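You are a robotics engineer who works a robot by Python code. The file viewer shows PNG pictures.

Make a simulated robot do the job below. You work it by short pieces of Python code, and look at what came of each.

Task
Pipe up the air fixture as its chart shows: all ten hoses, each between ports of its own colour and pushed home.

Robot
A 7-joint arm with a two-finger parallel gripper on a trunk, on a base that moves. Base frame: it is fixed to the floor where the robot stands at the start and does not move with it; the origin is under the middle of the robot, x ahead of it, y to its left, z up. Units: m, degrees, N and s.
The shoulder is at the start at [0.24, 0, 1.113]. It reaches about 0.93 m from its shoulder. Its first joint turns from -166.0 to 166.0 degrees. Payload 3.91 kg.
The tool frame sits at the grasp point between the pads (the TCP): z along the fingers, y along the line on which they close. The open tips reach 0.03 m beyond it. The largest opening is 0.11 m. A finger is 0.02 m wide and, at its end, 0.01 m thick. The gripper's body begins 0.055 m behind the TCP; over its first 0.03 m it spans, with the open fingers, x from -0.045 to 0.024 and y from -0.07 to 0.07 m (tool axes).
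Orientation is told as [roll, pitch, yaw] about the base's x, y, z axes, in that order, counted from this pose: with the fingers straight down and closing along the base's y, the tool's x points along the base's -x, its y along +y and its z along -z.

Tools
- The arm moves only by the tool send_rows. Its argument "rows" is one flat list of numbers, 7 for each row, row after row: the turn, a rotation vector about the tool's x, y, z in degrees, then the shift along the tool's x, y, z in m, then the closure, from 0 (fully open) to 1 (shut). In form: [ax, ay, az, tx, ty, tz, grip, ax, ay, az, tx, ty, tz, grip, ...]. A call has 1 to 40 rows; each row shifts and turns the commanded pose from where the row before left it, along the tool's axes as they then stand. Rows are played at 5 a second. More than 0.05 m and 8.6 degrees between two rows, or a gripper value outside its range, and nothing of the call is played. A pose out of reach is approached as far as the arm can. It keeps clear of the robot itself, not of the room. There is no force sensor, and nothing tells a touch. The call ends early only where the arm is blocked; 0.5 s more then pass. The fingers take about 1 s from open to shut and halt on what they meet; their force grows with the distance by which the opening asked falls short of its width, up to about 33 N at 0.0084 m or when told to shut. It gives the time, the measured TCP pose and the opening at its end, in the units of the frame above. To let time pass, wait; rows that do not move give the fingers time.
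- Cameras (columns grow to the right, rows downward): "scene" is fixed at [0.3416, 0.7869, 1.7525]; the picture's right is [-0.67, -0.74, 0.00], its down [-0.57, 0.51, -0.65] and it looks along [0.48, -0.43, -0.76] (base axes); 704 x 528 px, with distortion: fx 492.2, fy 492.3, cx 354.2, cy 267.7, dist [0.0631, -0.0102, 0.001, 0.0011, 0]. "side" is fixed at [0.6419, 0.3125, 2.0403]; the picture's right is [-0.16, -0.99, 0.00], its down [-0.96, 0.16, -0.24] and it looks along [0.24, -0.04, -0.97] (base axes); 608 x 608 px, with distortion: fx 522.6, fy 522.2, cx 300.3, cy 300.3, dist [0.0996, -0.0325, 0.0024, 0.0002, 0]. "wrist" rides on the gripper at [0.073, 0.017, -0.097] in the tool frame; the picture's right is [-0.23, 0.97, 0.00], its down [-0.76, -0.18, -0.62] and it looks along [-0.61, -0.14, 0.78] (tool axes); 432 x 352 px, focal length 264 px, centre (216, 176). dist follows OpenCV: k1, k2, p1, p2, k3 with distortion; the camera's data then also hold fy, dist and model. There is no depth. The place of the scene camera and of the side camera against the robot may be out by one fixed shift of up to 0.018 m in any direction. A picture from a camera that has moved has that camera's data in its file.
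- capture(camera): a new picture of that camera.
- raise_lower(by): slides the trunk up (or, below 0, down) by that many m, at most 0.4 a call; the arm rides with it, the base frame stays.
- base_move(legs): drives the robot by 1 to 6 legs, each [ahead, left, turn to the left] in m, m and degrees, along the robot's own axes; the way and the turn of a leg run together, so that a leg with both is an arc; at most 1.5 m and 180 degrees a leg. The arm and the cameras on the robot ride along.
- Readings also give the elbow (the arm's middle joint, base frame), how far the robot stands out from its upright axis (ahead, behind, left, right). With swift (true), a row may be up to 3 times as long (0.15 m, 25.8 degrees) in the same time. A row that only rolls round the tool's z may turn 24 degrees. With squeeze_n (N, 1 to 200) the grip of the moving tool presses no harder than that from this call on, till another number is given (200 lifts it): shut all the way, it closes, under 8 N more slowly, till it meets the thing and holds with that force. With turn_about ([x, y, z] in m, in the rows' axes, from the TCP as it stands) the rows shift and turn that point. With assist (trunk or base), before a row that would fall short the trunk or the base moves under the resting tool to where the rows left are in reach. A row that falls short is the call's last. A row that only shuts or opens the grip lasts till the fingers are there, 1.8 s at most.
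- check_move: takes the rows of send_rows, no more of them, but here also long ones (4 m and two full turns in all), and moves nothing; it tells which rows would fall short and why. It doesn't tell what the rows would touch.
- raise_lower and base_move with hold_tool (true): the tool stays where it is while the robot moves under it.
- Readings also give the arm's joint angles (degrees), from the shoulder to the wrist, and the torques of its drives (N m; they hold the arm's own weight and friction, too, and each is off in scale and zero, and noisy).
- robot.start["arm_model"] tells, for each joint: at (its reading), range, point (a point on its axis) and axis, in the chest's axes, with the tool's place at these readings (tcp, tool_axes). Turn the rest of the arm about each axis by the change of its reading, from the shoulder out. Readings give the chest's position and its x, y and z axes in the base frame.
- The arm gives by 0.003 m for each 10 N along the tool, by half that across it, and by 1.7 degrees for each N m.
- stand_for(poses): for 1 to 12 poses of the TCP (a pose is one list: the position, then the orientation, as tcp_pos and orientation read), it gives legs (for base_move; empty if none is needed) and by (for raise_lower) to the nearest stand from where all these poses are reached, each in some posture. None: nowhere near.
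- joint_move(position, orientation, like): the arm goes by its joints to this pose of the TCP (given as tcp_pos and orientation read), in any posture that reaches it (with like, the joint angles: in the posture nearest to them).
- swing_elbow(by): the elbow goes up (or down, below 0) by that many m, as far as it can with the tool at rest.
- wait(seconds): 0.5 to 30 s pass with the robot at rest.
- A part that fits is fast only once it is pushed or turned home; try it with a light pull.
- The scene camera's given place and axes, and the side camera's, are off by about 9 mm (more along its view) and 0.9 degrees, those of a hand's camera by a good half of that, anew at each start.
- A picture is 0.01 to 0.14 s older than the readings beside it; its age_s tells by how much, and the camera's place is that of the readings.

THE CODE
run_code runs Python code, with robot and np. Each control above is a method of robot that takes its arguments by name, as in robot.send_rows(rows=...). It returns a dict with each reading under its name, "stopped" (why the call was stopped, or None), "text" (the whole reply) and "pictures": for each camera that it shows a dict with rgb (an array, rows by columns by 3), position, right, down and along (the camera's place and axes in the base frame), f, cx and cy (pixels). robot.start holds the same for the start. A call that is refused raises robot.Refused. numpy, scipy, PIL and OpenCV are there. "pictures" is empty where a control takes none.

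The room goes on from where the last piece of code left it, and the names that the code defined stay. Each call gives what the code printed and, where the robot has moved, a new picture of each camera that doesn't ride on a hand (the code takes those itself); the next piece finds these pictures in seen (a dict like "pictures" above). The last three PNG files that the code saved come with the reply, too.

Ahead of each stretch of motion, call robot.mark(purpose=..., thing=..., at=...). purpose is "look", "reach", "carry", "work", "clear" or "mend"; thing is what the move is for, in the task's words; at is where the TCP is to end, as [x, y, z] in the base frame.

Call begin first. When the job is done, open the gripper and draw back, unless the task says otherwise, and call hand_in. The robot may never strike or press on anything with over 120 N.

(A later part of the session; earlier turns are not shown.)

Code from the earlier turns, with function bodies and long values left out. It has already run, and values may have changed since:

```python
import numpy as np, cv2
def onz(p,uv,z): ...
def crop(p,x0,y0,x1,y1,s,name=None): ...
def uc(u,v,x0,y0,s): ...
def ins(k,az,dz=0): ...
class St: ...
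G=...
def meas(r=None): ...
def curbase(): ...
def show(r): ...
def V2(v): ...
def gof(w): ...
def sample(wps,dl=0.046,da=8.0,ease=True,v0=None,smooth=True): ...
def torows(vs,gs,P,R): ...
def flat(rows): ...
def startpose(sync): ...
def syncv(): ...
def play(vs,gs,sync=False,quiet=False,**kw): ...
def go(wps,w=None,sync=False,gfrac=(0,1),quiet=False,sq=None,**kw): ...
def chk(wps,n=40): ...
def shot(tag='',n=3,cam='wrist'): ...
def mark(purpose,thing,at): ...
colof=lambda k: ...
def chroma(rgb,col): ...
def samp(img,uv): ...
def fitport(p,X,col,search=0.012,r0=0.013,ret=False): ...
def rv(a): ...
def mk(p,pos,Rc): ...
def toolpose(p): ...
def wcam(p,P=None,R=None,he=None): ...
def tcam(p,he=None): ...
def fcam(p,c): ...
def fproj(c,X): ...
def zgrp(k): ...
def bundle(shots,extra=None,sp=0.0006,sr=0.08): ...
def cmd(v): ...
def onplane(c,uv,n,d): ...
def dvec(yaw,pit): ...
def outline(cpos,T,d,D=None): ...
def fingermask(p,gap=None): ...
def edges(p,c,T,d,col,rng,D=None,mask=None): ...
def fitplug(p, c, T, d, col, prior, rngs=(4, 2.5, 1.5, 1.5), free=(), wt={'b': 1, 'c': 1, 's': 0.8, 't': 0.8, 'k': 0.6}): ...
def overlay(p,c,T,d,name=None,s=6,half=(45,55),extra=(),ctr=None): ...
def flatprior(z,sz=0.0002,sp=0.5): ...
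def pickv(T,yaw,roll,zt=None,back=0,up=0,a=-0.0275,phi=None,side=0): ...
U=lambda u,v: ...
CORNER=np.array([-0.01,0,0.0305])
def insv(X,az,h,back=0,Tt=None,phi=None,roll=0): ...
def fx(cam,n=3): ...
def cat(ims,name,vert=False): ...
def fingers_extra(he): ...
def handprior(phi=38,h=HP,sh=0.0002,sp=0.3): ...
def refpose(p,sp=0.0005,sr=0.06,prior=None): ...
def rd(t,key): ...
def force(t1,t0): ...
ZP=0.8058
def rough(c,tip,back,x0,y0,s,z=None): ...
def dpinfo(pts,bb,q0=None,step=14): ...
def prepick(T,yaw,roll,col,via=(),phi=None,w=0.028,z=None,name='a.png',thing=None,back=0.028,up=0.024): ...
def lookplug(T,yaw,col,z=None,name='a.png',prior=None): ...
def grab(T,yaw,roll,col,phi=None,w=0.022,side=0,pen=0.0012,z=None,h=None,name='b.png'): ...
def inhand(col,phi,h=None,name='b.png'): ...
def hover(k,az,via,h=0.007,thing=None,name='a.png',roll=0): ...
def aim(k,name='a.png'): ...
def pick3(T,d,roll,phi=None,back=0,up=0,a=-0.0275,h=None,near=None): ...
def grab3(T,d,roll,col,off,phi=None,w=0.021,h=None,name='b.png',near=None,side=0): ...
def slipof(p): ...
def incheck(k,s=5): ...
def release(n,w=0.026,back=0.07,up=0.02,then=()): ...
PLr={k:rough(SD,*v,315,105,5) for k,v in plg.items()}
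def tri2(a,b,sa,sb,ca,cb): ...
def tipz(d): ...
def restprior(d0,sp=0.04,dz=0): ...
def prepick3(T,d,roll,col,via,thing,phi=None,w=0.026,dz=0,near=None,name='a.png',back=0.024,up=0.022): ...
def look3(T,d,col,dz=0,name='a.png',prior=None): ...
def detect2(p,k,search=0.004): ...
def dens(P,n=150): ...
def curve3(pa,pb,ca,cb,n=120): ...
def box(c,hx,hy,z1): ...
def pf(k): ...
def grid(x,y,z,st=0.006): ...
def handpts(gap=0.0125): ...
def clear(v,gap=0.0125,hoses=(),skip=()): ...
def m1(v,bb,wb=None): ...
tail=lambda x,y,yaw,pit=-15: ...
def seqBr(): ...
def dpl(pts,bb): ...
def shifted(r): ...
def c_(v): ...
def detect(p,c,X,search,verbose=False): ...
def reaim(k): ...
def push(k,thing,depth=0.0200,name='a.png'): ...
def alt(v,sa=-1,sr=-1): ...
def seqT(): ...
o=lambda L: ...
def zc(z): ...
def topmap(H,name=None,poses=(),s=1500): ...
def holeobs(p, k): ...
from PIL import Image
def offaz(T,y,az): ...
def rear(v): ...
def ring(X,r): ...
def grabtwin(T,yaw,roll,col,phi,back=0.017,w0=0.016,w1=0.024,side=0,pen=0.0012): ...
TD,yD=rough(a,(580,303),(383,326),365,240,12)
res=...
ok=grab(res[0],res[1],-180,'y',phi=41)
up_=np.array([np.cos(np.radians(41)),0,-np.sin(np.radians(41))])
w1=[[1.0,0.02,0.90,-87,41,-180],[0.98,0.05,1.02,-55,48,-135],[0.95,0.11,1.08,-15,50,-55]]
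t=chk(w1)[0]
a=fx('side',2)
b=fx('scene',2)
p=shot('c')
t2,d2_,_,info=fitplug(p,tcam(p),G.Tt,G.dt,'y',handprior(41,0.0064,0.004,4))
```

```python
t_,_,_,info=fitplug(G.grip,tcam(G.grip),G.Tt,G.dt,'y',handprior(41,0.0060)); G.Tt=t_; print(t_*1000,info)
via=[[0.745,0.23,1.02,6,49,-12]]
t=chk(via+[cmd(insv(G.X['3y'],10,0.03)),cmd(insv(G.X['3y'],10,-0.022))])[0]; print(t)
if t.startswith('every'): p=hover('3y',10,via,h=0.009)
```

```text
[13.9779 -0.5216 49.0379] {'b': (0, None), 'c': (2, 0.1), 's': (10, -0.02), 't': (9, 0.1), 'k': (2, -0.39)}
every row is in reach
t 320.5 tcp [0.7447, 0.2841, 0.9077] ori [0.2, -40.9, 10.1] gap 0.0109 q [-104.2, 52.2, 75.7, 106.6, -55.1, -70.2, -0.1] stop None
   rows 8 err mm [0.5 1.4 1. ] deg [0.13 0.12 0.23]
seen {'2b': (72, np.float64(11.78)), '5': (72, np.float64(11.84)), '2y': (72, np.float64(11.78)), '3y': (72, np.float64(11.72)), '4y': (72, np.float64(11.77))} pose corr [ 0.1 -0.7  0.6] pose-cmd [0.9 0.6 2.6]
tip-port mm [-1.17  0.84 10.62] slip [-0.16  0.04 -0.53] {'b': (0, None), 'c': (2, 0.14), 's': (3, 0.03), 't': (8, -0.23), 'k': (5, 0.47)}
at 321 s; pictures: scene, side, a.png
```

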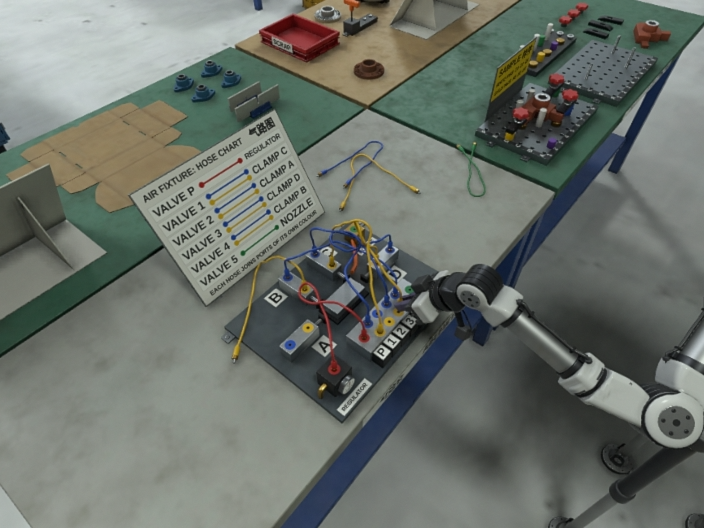

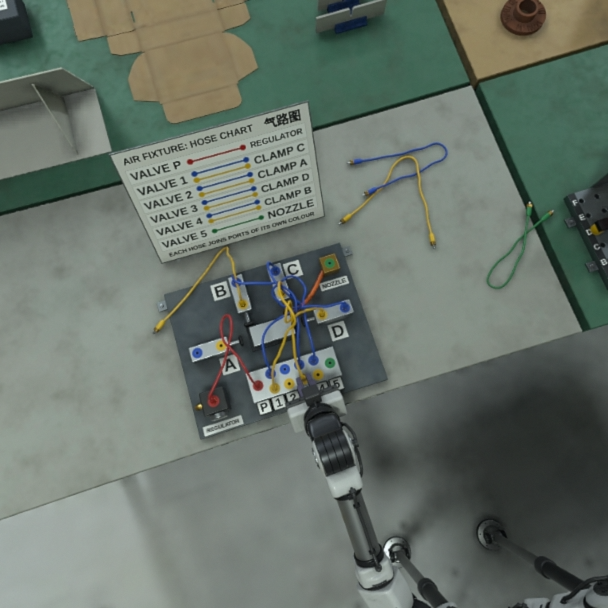

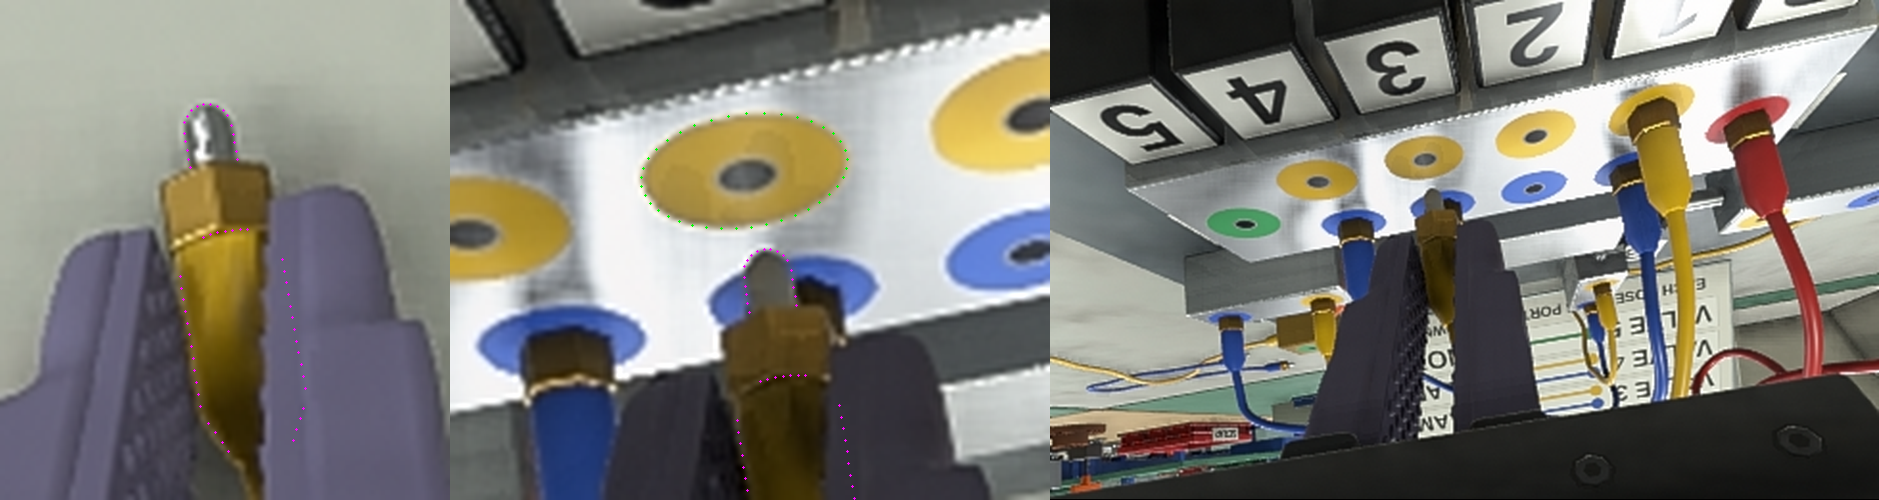

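```python
ok=push('3y','yellow plug into valve 3'); print(ok,G.done)
a=fx('side',6); b=fx('scene',6)
cat([crop(a,325,130,465,260,6),crop(a,470,185,580,305,6.5)],'b.png'); crop(b,300,125,510,225,8,'c.png')
```

```text
slip reading before -0.8 bias 0.4
  seen 5 tip-port mm [  1.23   0.23 -10.93] slip mm 0.5 F [-2.6 -3.  23.8] gap 0.0109
  hand at -10.43
  seen 5 tip-port mm [  1.18   0.16 -10.91] slip mm 0.5 F [ 0.5  0.6 -3.4] gap 0.0109
t 323.1 tcp [0.7482, 0.2839, 0.8871] ori [0.2, -40.8, 10.1] gap 0.0109 q [-104.4, 50.2, 76.8, 105.3, -53.5, -68.9, 1.3] stop None
  hand at -10.41
True {'Bb', 'Cy', '1y', 'Db', '3b', 'Dy', '3y', 'P', 'By', '1b', '4b', 'R', 'Cb'}
at 323 s; pictures: scene, side, a.png, b.png, c.png
```

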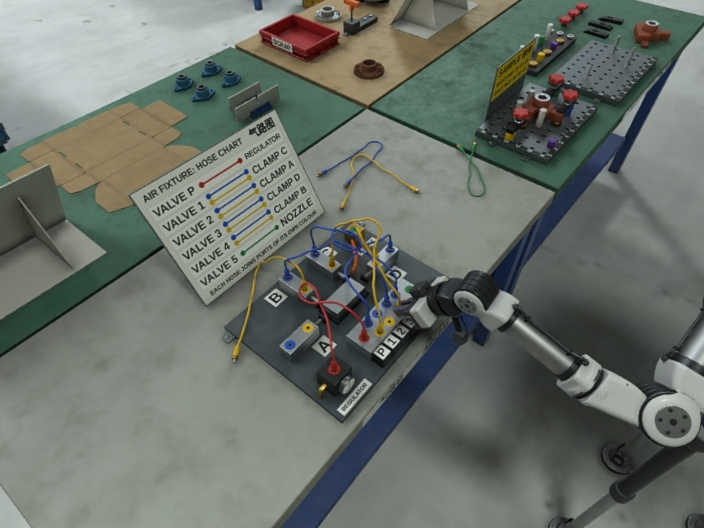

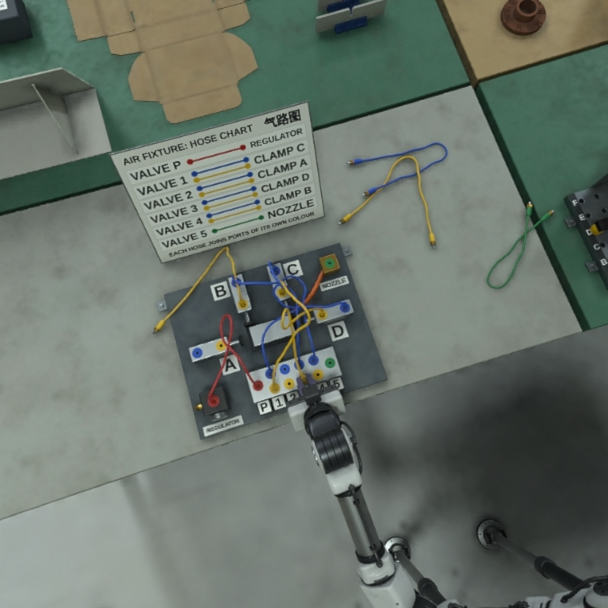

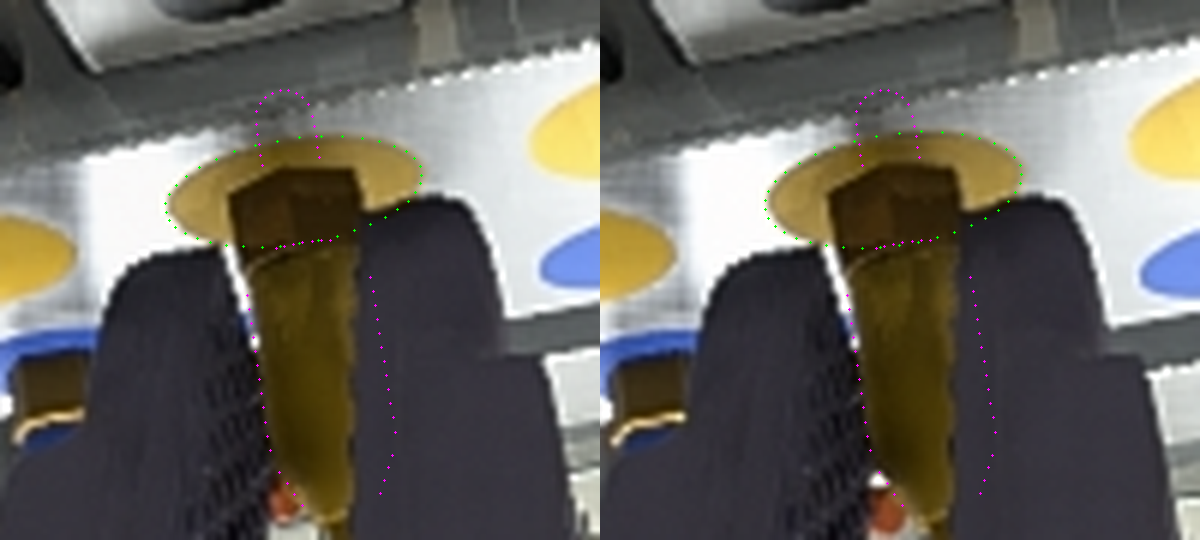

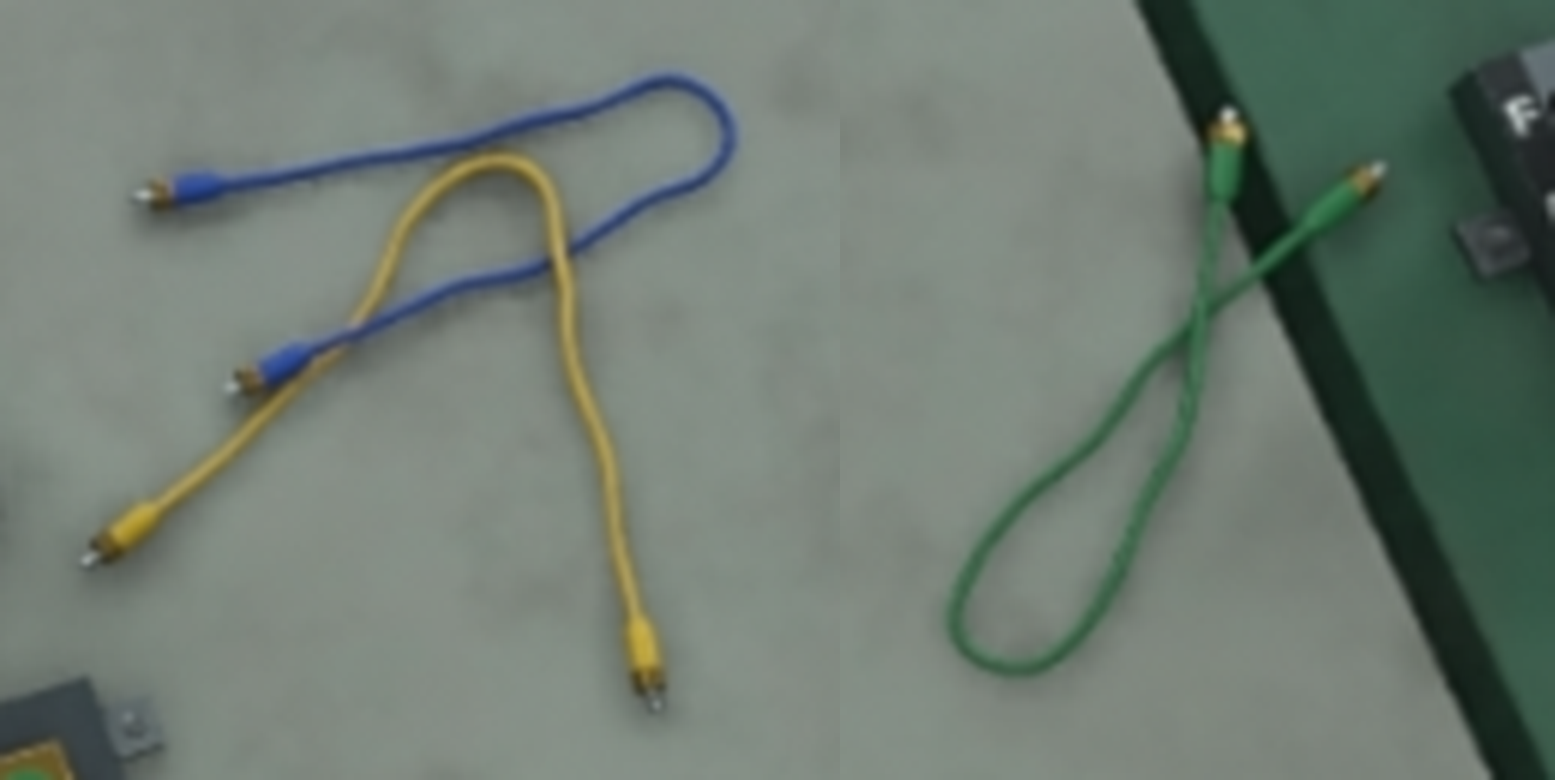

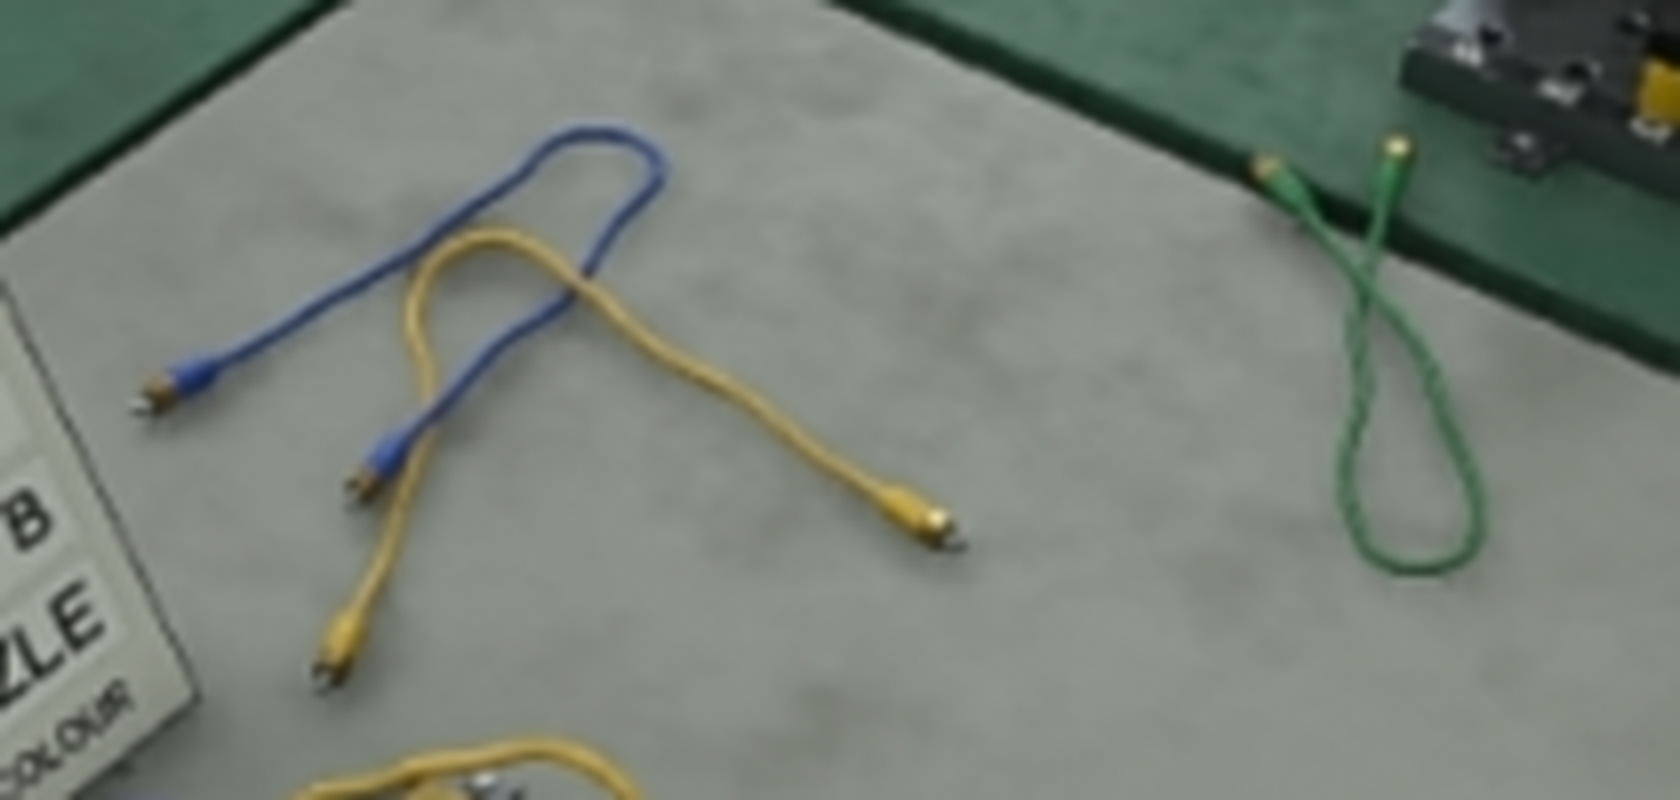

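```python
cg=(470,185,6.5); cs=(300,125,8)
print('G1'); c1_,dG1=tri2(a,b,[(1229-840,132),(1220-840,205)],[(1267,167),(1303,211)],cg,cs)
print('G2'); c2_,dG2=tri2(a,b,[(1364-840,181),(1308-840,226)],[(1398,150),(1383,205)],cg,cs)
for nm,tp,bk in [('Ba',(134,197),(222,185)),('Bb',(226,388),(310,351)),('Ya',(82,563),(160,507)),('Yb',(657,708),(637,615))]:
    PLr[nm]=rough(a,tp,bk,325,130,6); print(nm,PLr[nm])
print('G1',rough(a,(1231-840,108),(1220-840,205),*cg),'G2',rough(a,(1385-840,165),(1308-840,226),*cg))
# bench edges near the gap, and the sample fixture's corner
for uv in [(1135,0),(1495,779),(1185,0),(1555,745),(1450,95),(1455,225)]: print(onz(a,uc(uv[0]-840,uv[1],*cg),0.8))
cat([crop(a,515,190,565,240,14),crop(b,445,130,495,180,14)],'a.png')
```

```text
G1
tip [ 1.1094 -0.3489  0.8053] len 30.3 yaw -21.7 pitch 1.0 [-0.2 -0.2  0.3  0.  -0.4 -0.3  0.4  0.1]
G2
tip [ 1.0793 -0.3918  0.8078] len 24.6 yaw -61.4 pitch 26.6 [-0.1 -0.1  0.1  0.  -0.1 -0.1  0.1  0. ]
Ba (array([1.305 , 0.0782, 0.8058]), 88.58222902819928)
Bb (array([1.2105, 0.0562, 0.8058]), 105.41433460402881)
Ya (array([1.1424, 0.1314, 0.8058]), 117.4711444606682)
Yb (array([ 1.0384, -0.0912,  0.8058]), 178.42154816704019)
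G1 (array([ 1.1181, -0.3524,  0.8058]), -20.9028977979734) G2 (array([ 1.0849, -0.4025,  0.8058]), -61.118133716247286)
[ 1.1712 -0.3315  0.8   ]
[ 0.8443 -0.3762  0.8   ]
[ 1.1677 -0.3502  0.8   ]
[ 0.8532 -0.4009  0.8   ]
[ 1.1108 -0.4377  0.8   ]
[ 1.0583 -0.4246  0.8   ]
at 323 s; pictures: a.png
```

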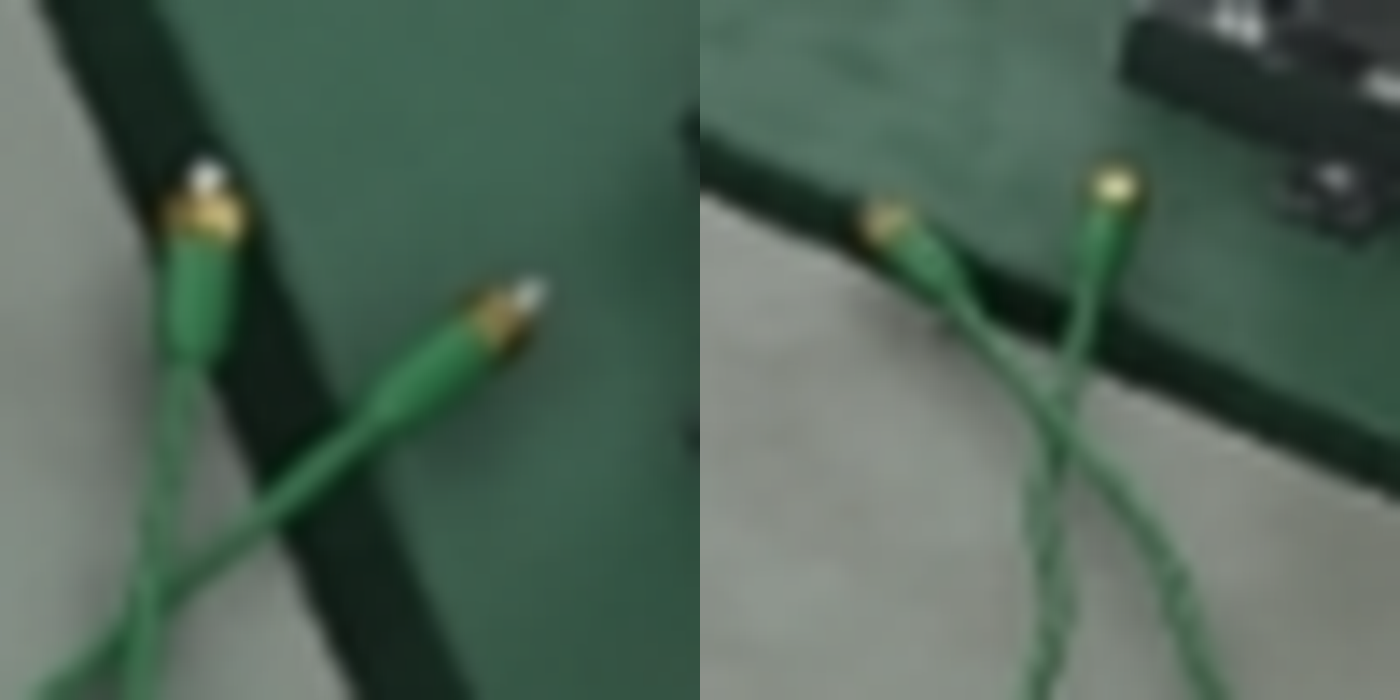

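```python
TG,yG=np.array([1.119,-0.3525,ZP]),-21.0
vn=G.v0+[0,0,G.n,0,0,0]; z_=V2(vn)[1][:,2]; e_=vn.copy(); e_[:3]+=-0.07*z_+[0,0,0.03]
pre=[cmd(pickv(TG,yG,180,phi=38,back=0.048,up=0.07)),cmd(pickv(TG,yG,180,phi=38,back=0.028,up=0.024)),cmd(pickv(TG,yG,180,phi=38,up=-0.001))]
w1=[e_,[0.73,0.12,1.02,8,46,40],[0.88,-0.15,1.0,-5,42,120]]
print(chk(w1+pre)[0])
bb=curbase()
print(dpl([np.array(v,float) for v in w1+pre],bb))
sv=(G.Tt,G.phi); G.Tt=np.array([0.0118,0,0.049]); G.phi=38
for az in (40,50,60,70,80,90): print(az,round(m1(insv(G.X['N'],az,-0.01),bb)),round(m1(insv(G.X['N'],az,0.04),bb)),[round(m1(insv(G.X['N'],az,-0.01),(x_,-0.12,1,1.164))) for x_ in (0.14,0.2,0.26)],clear(insv(G.X['N'],az,-0.011)))
G.Tt,G.phi=sv
```

```text
every row is in reach
m 23 at 7/25 [-94, 67, 81, 135, -51, -78, 19]
40 49 45 [44, 43, 42] {'fing': '5 box3', 'body': '33 Db', 'cam': '40 Db', 'wrist': '76 Db'}
50 44 40 [43, 39, 37] {'fing': '5 box3', 'body': '30 Db', 'cam': '54 Db', 'wrist': '85 Db'}
60 42 38 [37, 36, 35] {'fing': '5 box3', 'body': '33 Db', 'cam': '71 Db', 'wrist': '95 Db'}
70 39 35 [36, 32, 30] {'fing': '5 box3', 'body': '43 Db', 'cam': '88 bench', 'wrist': '107 Db'}
80 38 34 [33, 30, 28] {'fing': '5 box3', 'body': '57 Db', 'cam': '88 bench', 'wrist': '119 Db'}
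90 -99 -99 [31, 28, 26] {'fing': '5 box3', 'body': '67 box3', 'cam': '88 bench', 'wrist': '131 Db'}
at 323 s; pictures: scene, side
```

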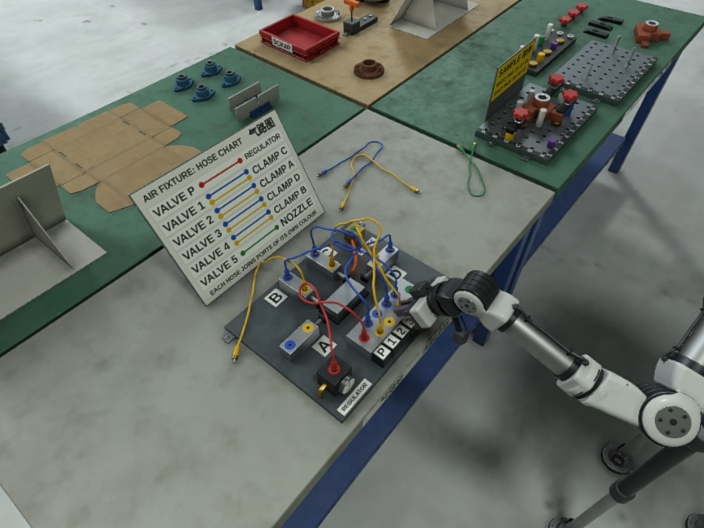

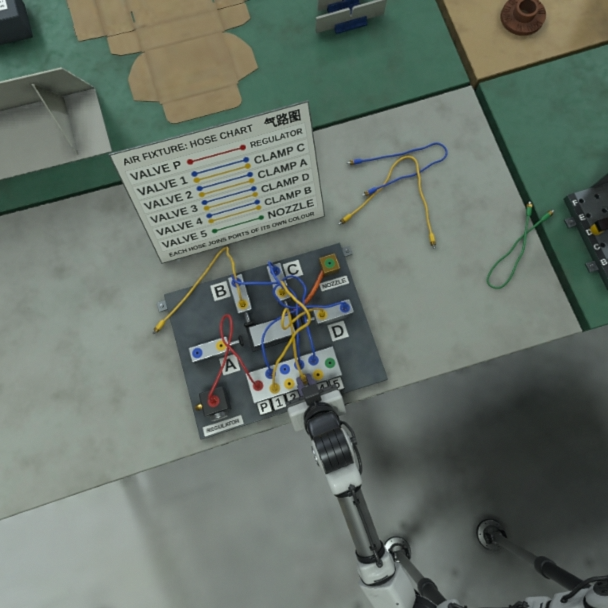

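```python
mark('clear','yellow plug in valve 3',e_[:3])
if release(G.n,w=0.021,back=0.07,up=0.03):
    res=prepick(TG,yG,180,'g',via=w1[1:],phi=38,w=0.026,thing='green hose')
    crop(G.pre,0,0,432,352,2,'b.png')
```

```text
t 325.5 tcp [0.702, 0.2752, 0.9694] ori [0.2, -40.9, 10.2] gap 0.0209 q [-109.0, 55.7, 72.3, 115.1, -60.7, -77.0, -2.7] stop None
   rows 6 err mm [1.9 1.3 0.5] deg [0.13 0.12 0.33]
t 331.4 tcp [1.0519, -0.3253, 0.8483] ori [-0.4, 51.8, 158.6] gap 0.0245 q [-18.0, 85.5, 115.1, 70.4, -38.8, -28.9, 108.3] stop None
   rows 28 err mm [ 3.4  0.9 -1.5] deg [ 0.3   0.1  -0.09]
plug [ 1.1175 -0.3508  0.8058] yaw -22.8 {'b': (17, -0.06), 'c': (8, 0.12), 's': (2, -0.24), 't': (2, -0.17), 'k': (5, 0.34)} | free fit z 0.8051 pitch 1.2 | pose-cmd [ 3.9  1.  -1.6]
at 331 s; pictures: scene, side, a.png, b.png
```

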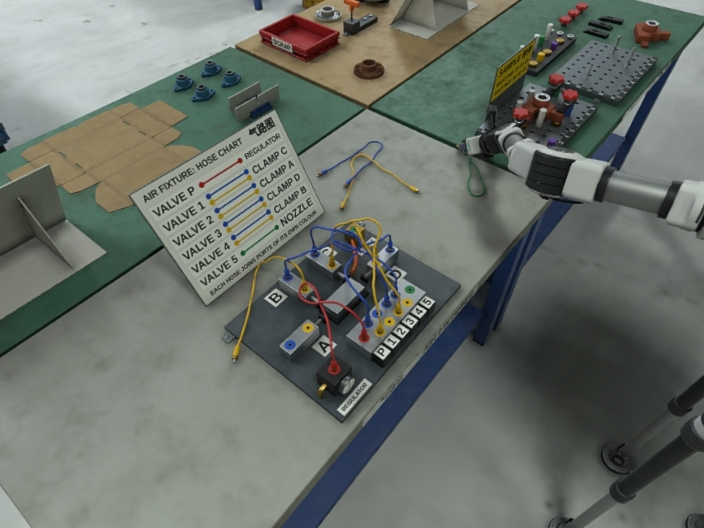

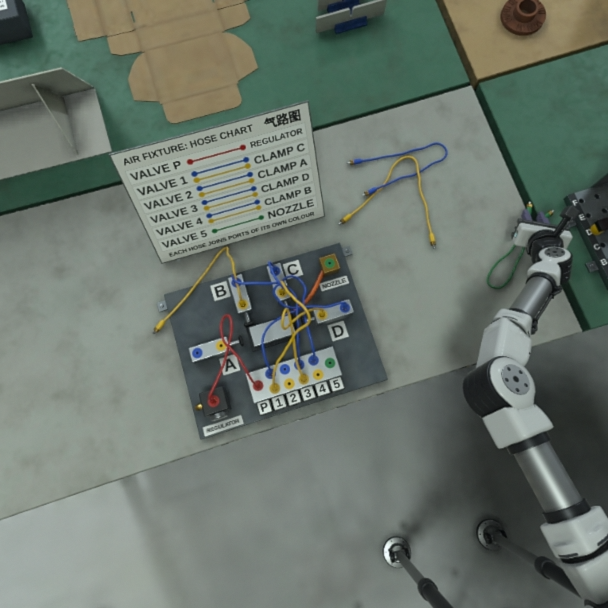

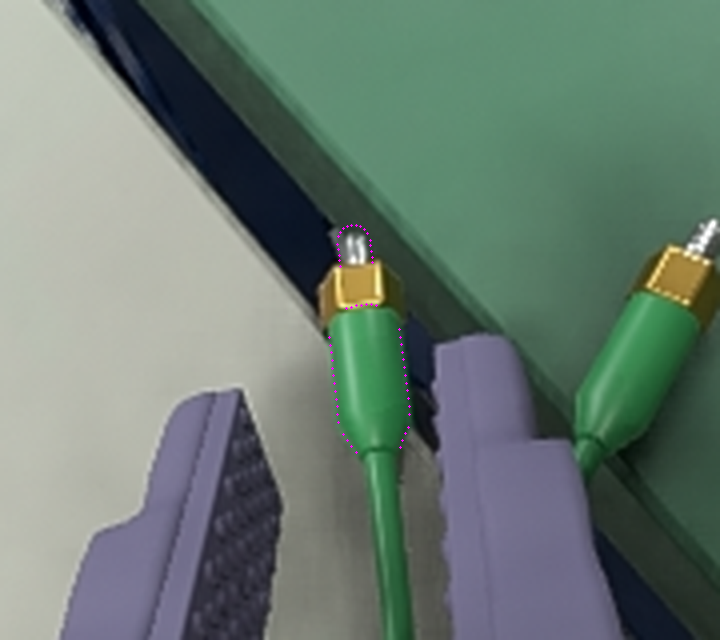

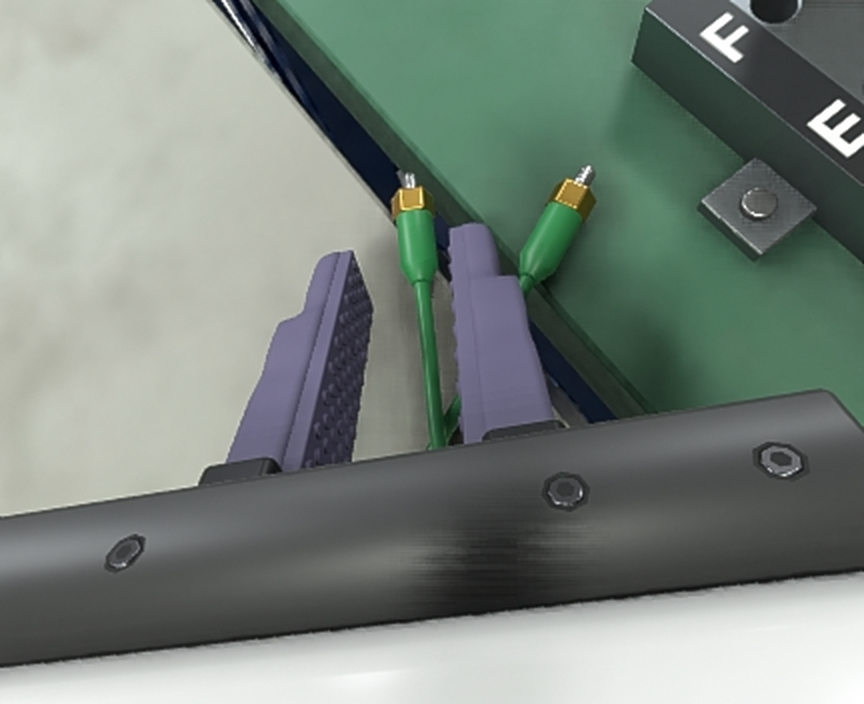

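```python
ok=grab(res[0],res[1],180,'g',phi=38,w=0.021,pen=0.0007); print(ok)
```

```text
t 333.3 tcp [1.0757, -0.3333, 0.8266] ori [-0.4, 52.0, 156.9] gap 0.0124 q [-12.9, 83.4, 117.5, 60.0, -43.8, -22.4, 113.1] stop None
   rows 6 err mm [3.9 0.9 0.2] deg [ 0.23 -0.1   0.05]
in hand [12.002  -0.1348 49.4148] a 28.5 dy -0.013 {'b': (0, None), 'c': (4, 0.09), 's': (2, -0.13), 't': (0, None), 'k': (7, 0.01)} gap 0.0124 pose-cmd [4.5 1.3 0.9] corner z 0.8006
False
at 333 s; pictures: scene, side, b.png
```

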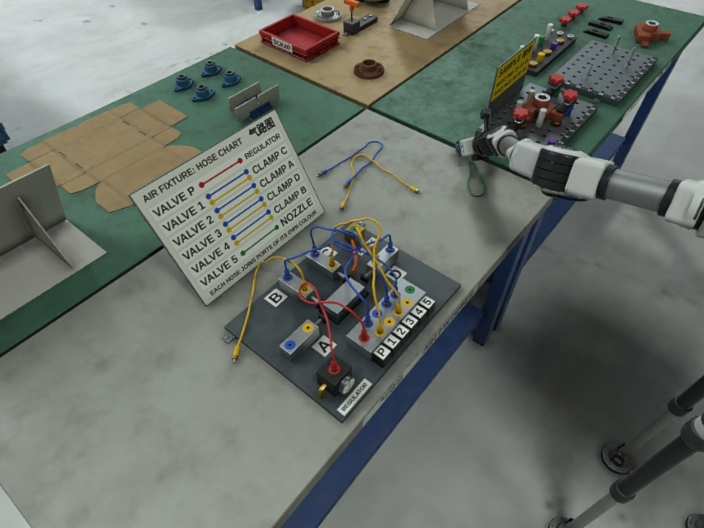

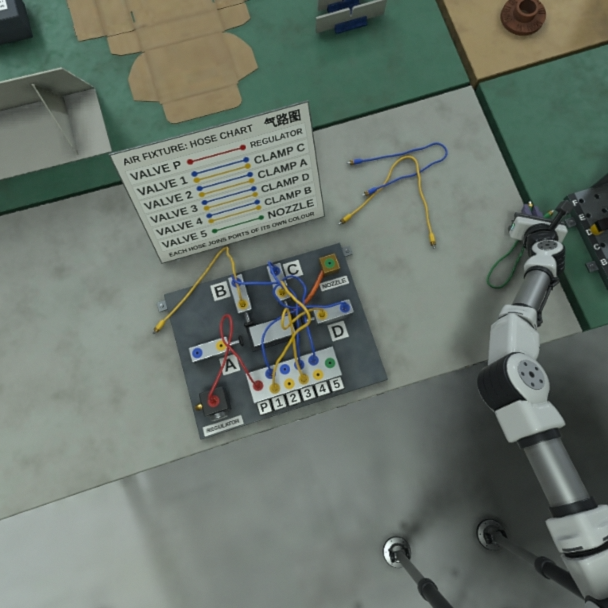

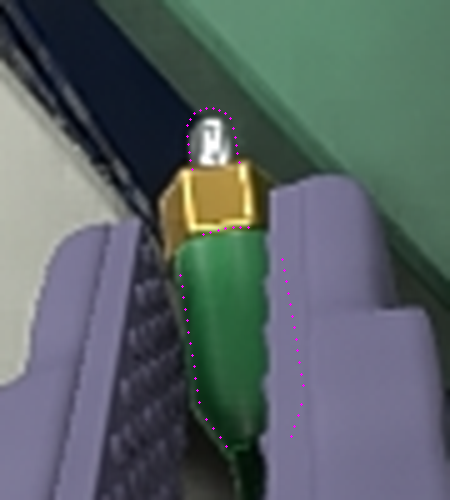

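```python
w1=[[1.07,-0.325,0.90,-22,38,180],[1.03,-0.29,1.08,-15,36,170],[1.0,-0.24,1.26,-5,32,140]]
w2=[[0.94,-0.18,1.26,8,32,95],[0.90,-0.12,1.19,18,36,60],[0.84,0.0,1.08,24,44,28]]
w3=[[0.775,0.15,0.98,25,50,6],cmd(insv(G.X['5'],25,0.03)),cmd(insv(G.X['5'],25,-0.021))]
print(chk(w1+w2+w3)[0]); print(dpl([G.v]+[np.array(v,float) for v in w1+w2+w3],curbase()))
for az in (10,25,40,55): print(az,clear(insv(G.X['5'],az,-0.011)))
```

```text
every row is in reach
m 23 at 25/32 [-83, 86, 86, 127, -49, -79, -53]
10 {'fing': '5 box0', 'body': '54 3y', 'cam': '85 box1', 'wrist': '115 box1'}
25 {'fing': '5 box0', 'body': '55 box1', 'cam': '84 box1', 'wrist': '114 box1'}
40 {'fing': '5 box0', 'body': '55 box1', 'cam': '86 box1', 'wrist': '116 box1'}
55 {'fing': '5 box0', 'body': '55 box1', 'cam': '87 box9', 'wrist': '122 box1'}
at 333 s; pictures: scene, side
```

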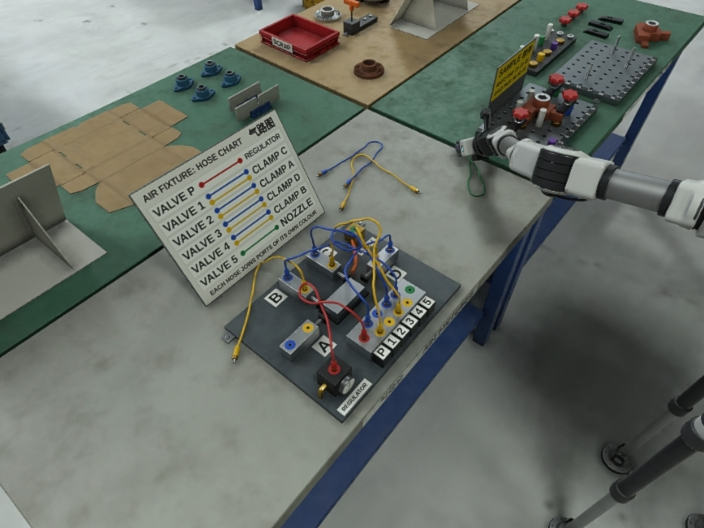

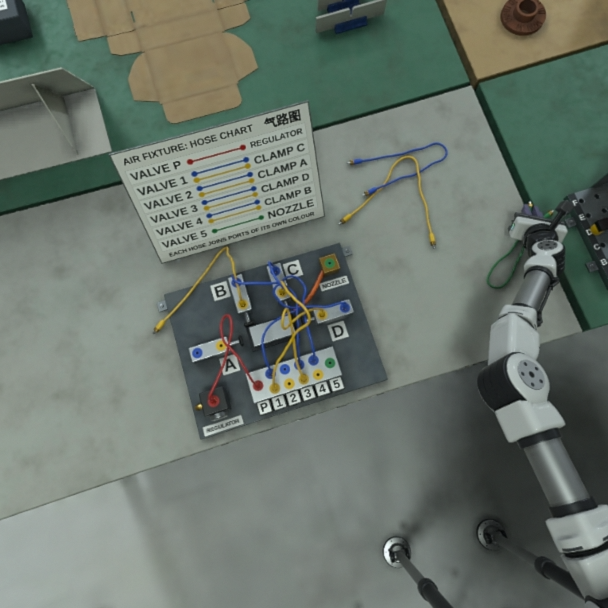

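```python
mark('carry','green hose to valve 5',insv(G.X['5'],25,-0.01))
go(w1+w2)
a=fx('side',1); b=fx('scene',1)
cat([crop(a,340,200,540,400,4),crop(b,350,120,550,320,4)],'a.png')
p=shot('c'); t2,d2_,_,info=fitplug(p,tcam(p),G.Tt,G.dt,'g',handprior(38,0.0057)); print((t2-G.Tt)*1000,info); cat([G.gim,overlay(p,tcam(p),t2,d2_,None,s=5,half=(45,50))],'b.png')
```

```text
t 339.8 tcp [0.8431, 0.0002, 1.0814] ori [25.9, -39.4, -13.3] gap 0.0123 q [-66.4, 75.4, 72.1, 125.3, -42.3, -98.6, -38.2] stop None
   rows 29 err mm [3.1 0.2 1.4] deg [-0.01  0.03  0.11]
[-0.9464  0.5001 -1.0697] {'b': (0, None), 'c': (3, 0.07), 's': (6, 0.23), 't': (9, 0.07), 'k': (0, -0.88)}
at 340 s; pictures: scene, side, a.png, b.png
```

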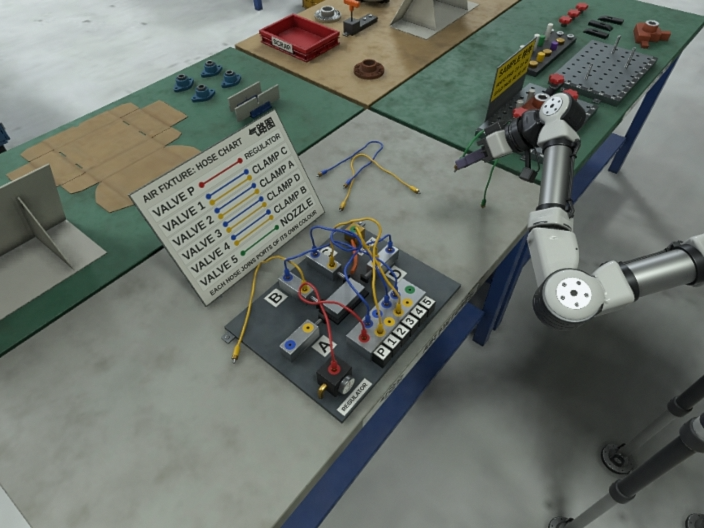

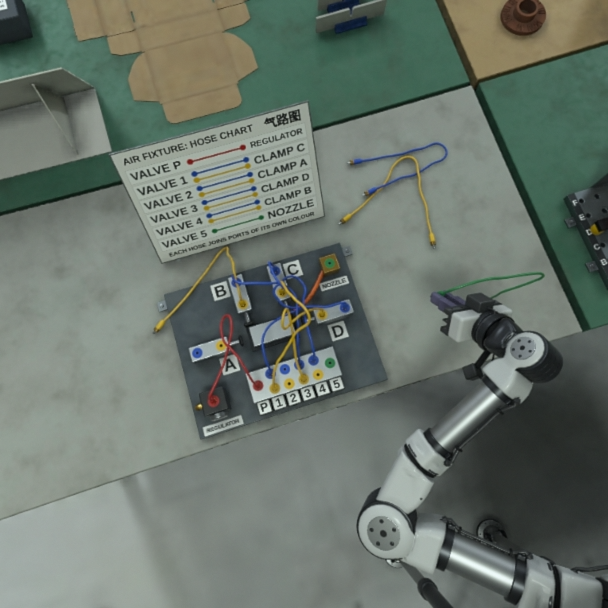

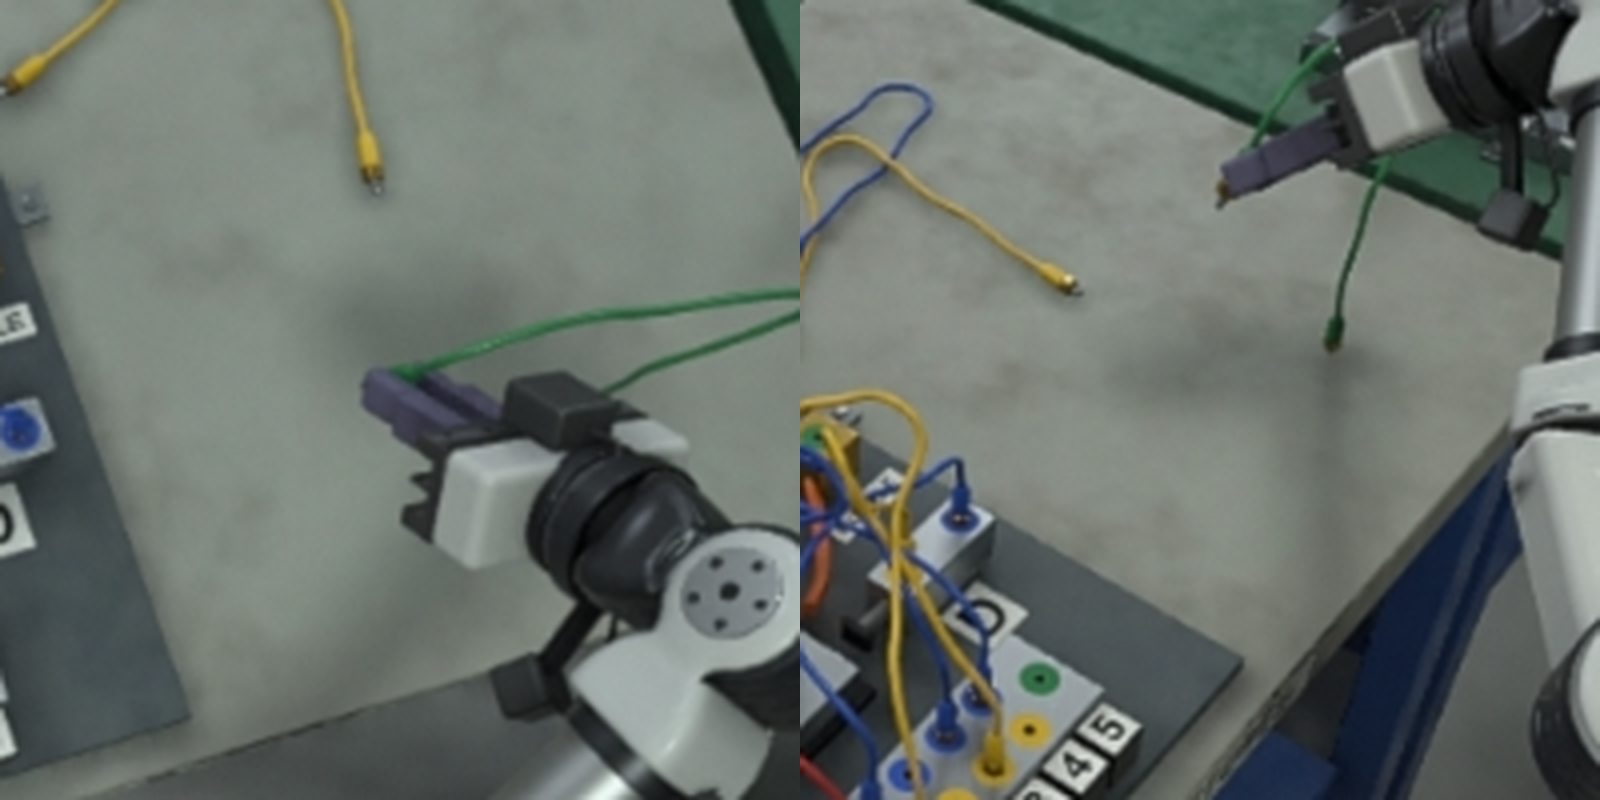

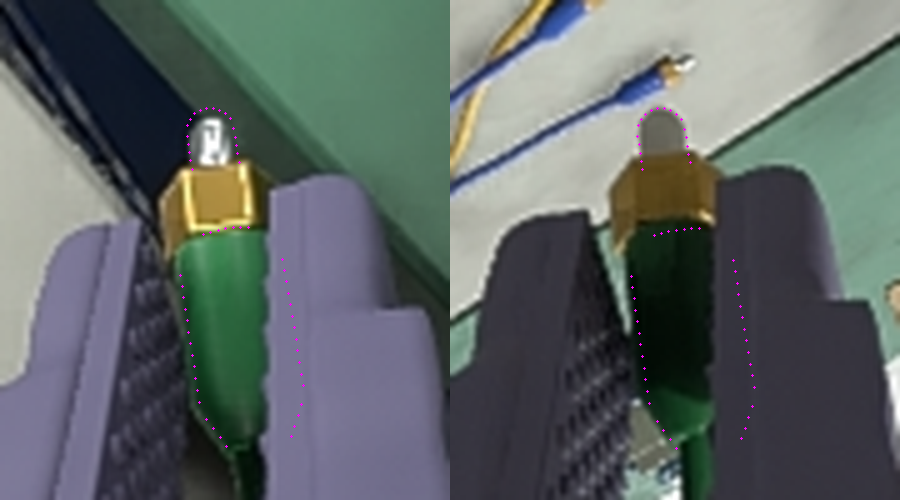

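```python
def enh(p,g=1.0,gam=0.6,x0=165,y0=85,x1=265,y1=200,s=7):
    q=dict(p); q['rgb']=np.clip((np.clip(p['rgb'].astype(float),0,255)/255*g)**gam*255,0,255); return crop(q,x0,y0,x1,y1,s)
p=shot('c',n=6)
prev=[s_ for s_ in G.shots if s_.get('tag')=='grip']
print(len(prev))
cat([enh(prev[-4]),enh(G.grip),enh(p)],'a.png')
up_=np.array([np.cos(np.radians(38)),0,-np.sin(np.radians(38))])
for pp in (G.grip,p):
  for ph0 in (38,32,26):
    d0=np.array([np.sin(np.radians(ph0)),0,np.cos(np.radians(ph0))]); t0=G.Tt-0.028*G.dt+0.0275*d0
    t2,d2_,_,info=fitplug(pp,tcam(pp),t0,d0,'g',handprior(38,0.0057,0.001,15)); print(ph0,t2*1000,'free h %.2f phi %.1f'%((t2-0.028*d2_-CORNER)@up_*1000,np.degrees(np.arctan2(d2_[0],d2_[2]))),info)
```

```text
17
Traceback (most recent call last):
  File "code145", line 6, in <module>
    cat([enh(prev[-4]),enh(G.grip),enh(p)],'a.png')
         ~~~^^^^^^^^^^
  File "code145", line 2, in enh
    q=dict(p); q['rgb']=np.clip((np.clip(p['rgb'].astype(float),0,255)/255*g)**gam*255,0,255); return crop(q,x0,y0,x1,y1,s)
                                                                                                      ~~~~^^^^^^^^^^^^^^^^^
TypeError: Cannot handle this data type: (1, 1, 3), <f8
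at 340 s; pictures: none, as the robot has not moved
```

```python
def enh(p,g=1.0,gam=0.6,x0=175,y0=85,x1=255,y1=200,s=7):
    r_=np.clip((np.clip(p['rgb'].astype(float),0,255)/255*g)**gam*255,0,255).astype(np.uint8)
    return Image.fromarray(r_[y0:y1,x0:x1]).resize(((x1-x0)*s,(y1-y0)*s),Image.BICUBIC)
print(fproj(tcam(p),G.Tt))
u0=fproj(tcam(p),G.Tt)[0].round().astype(int); kw=dict(x0=u0[0]-35,x1=u0[0]+40,y0=u0[1]-10,y1=u0[1]+90)
cat([enh(prev[-5],**kw),enh(G.grip,**kw),enh(p,**kw)],'a.png')
for pp in (G.grip,p):
  for ph0 in (38,32,26):
    d0=np.array([np.sin(np.radians(ph0)),0,np.cos(np.radians(ph0))]); t0=G.Tt-0.028*G.dt+0.0275*d0
    t2,d2_,_,info=fitplug(pp,tcam(pp),t0,d0,'g',handprior(38,0.0057,0.001,15)); print(ph0,t2*1000,'free h %.2f phi %.1f'%((t2-0.028*d2_-CORNER)@up_*1000,np.degrees(np.arctan2(d2_[0],d2_[2]))),info)
```

```text
[[199.9526 100.772 ]]
38 [ 8.4536 -0.9217 52.474 ] free h 4.68 phi 30.4 {'b': (0, None), 'c': (3, 0.17), 's': (3, -0.27), 't': (2, 0.06), 'k': (7, 0.15)}
32 [ 8.4538 -0.9217 52.4729] free h 4.68 phi 30.4 {'b': (0, None), 'c': (3, 0.17), 's': (3, -0.27), 't': (2, 0.06), 'k': (7, 0.15)}
26 [ 8.4537 -0.9217 52.474 ] free h 4.68 phi 30.4 {'b': (0, None), 'c': (3, 0.17), 's': (3, -0.27), 't': (2, 0.06), 'k': (7, 0.15)}
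38 [ 9.8965  0.0438 50.825 ] free h 5.29 phi 33.6 {'b': (0, None), 'c': (3, 0.07), 's': (6, 0.17), 't': (9, 0.04), 'k': (6, -0.02)}
32 [ 9.8951  0.0429 50.829 ] free h 5.28 phi 33.6 {'b': (0, None), 'c': (3, 0.09), 's': (6, 0.17), 't': (9, 0.04), 'k': (6, -0.02)}
26 [ 9.8952  0.0431 50.8291] free h 5.28 phi 33.6 {'b': (0, None), 'c': (3, 0.09), 's': (6, 0.17), 't': (9, 0.04), 'k': (6, -0.02)}
at 340 s; pictures: a.png
```

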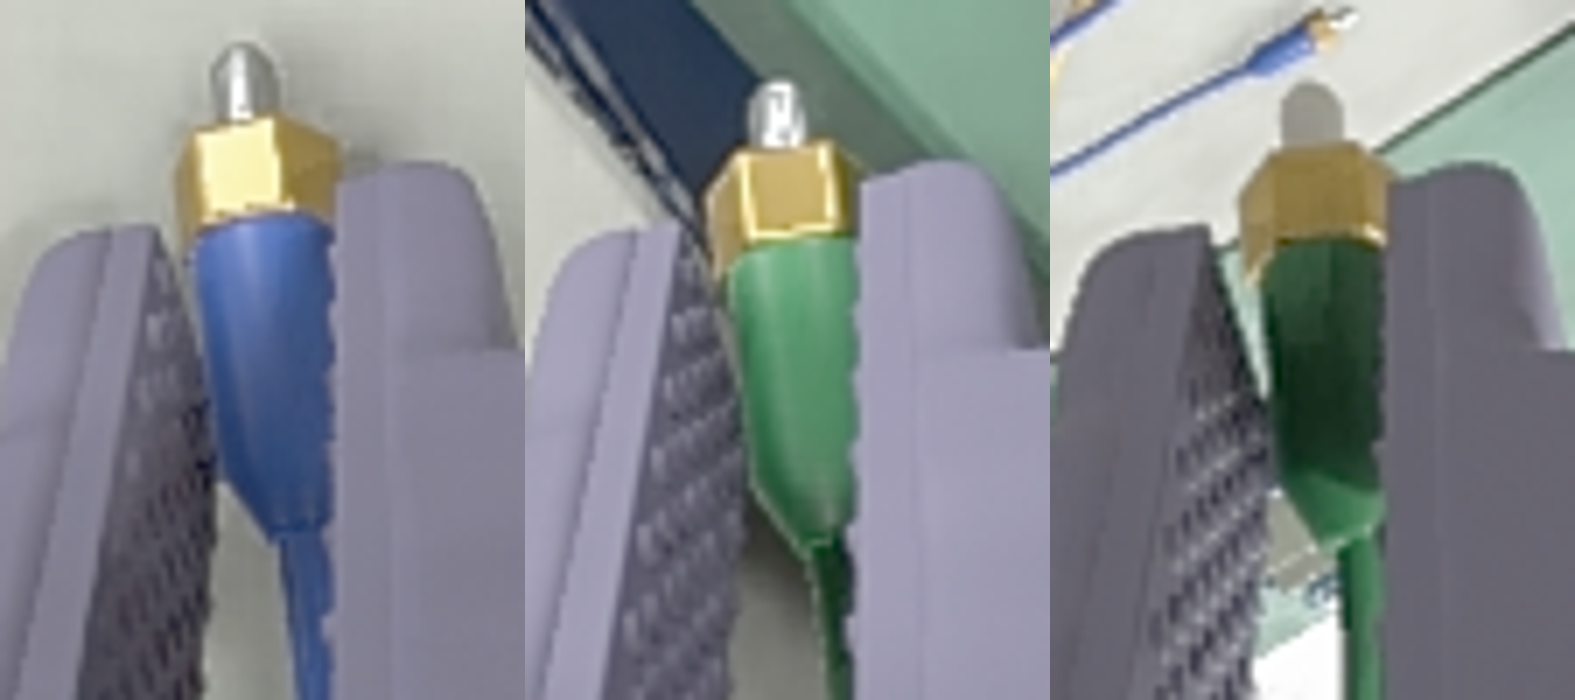

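```python
t2,d2_,_,info=fitplug(p,tcam(p),G.Tt,G.dt,'g',handprior(38,0.0056,0.0004,15))
ph=float(np.degrees(np.arctan2(d2_[0],d2_[2]))); print(t2*1000,ph,info)
G.Tt=t2; G.phi=ph; G.dt=np.array([np.sin(np.radians(ph)),0,np.cos(np.radians(ph))]); G.gim=overlay(p,tcam(p),G.Tt,G.dt,None,s=5,half=(45,50))
p=hover('5',25,[[0.785,0.14,0.98,25,53,8]],h=0.009)
a=fx('side',2); b=fx('scene',2)
cat([crop(a,290,250,490,450,4),crop(b,350,160,550,360,4)],'b.png')
```

```text
[ 9.9727  0.0712 50.6302] 33.52189077934931 {'b': (0, None), 'c': (3, 0.09), 's': (6, 0.18), 't': (9, 0.04), 'k': (6, -0.02)}
t 341.8 tcp [0.7773, 0.2133, 0.9069] ori [0.4, -33.4, 24.9] gap 0.0123 q [-94.1, 55.5, 79.4, 112.1, -42.0, -82.4, -31.2] stop None
   rows 8 err mm [ 3.6  0.9 -1.4] deg [0.25 0.25 0.12]
seen {'5': (72, np.float64(11.7)), '2y': (72, np.float64(11.83)), '4y': (72, np.float64(11.73))} pose corr [ 0.5 -0.4  0.6] pose-cmd [ 4.1  0.9 -0.4]
tip-port mm [1.82 1.17 7.51] slip [-0.14 -0.03  0.13] {'b': (0, None), 'c': (3, -0.06), 's': (7, 0.21), 't': (9, 0.19), 'k': (7, -0.16)}
at 342 s; pictures: scene, side, a.png, b.png
```

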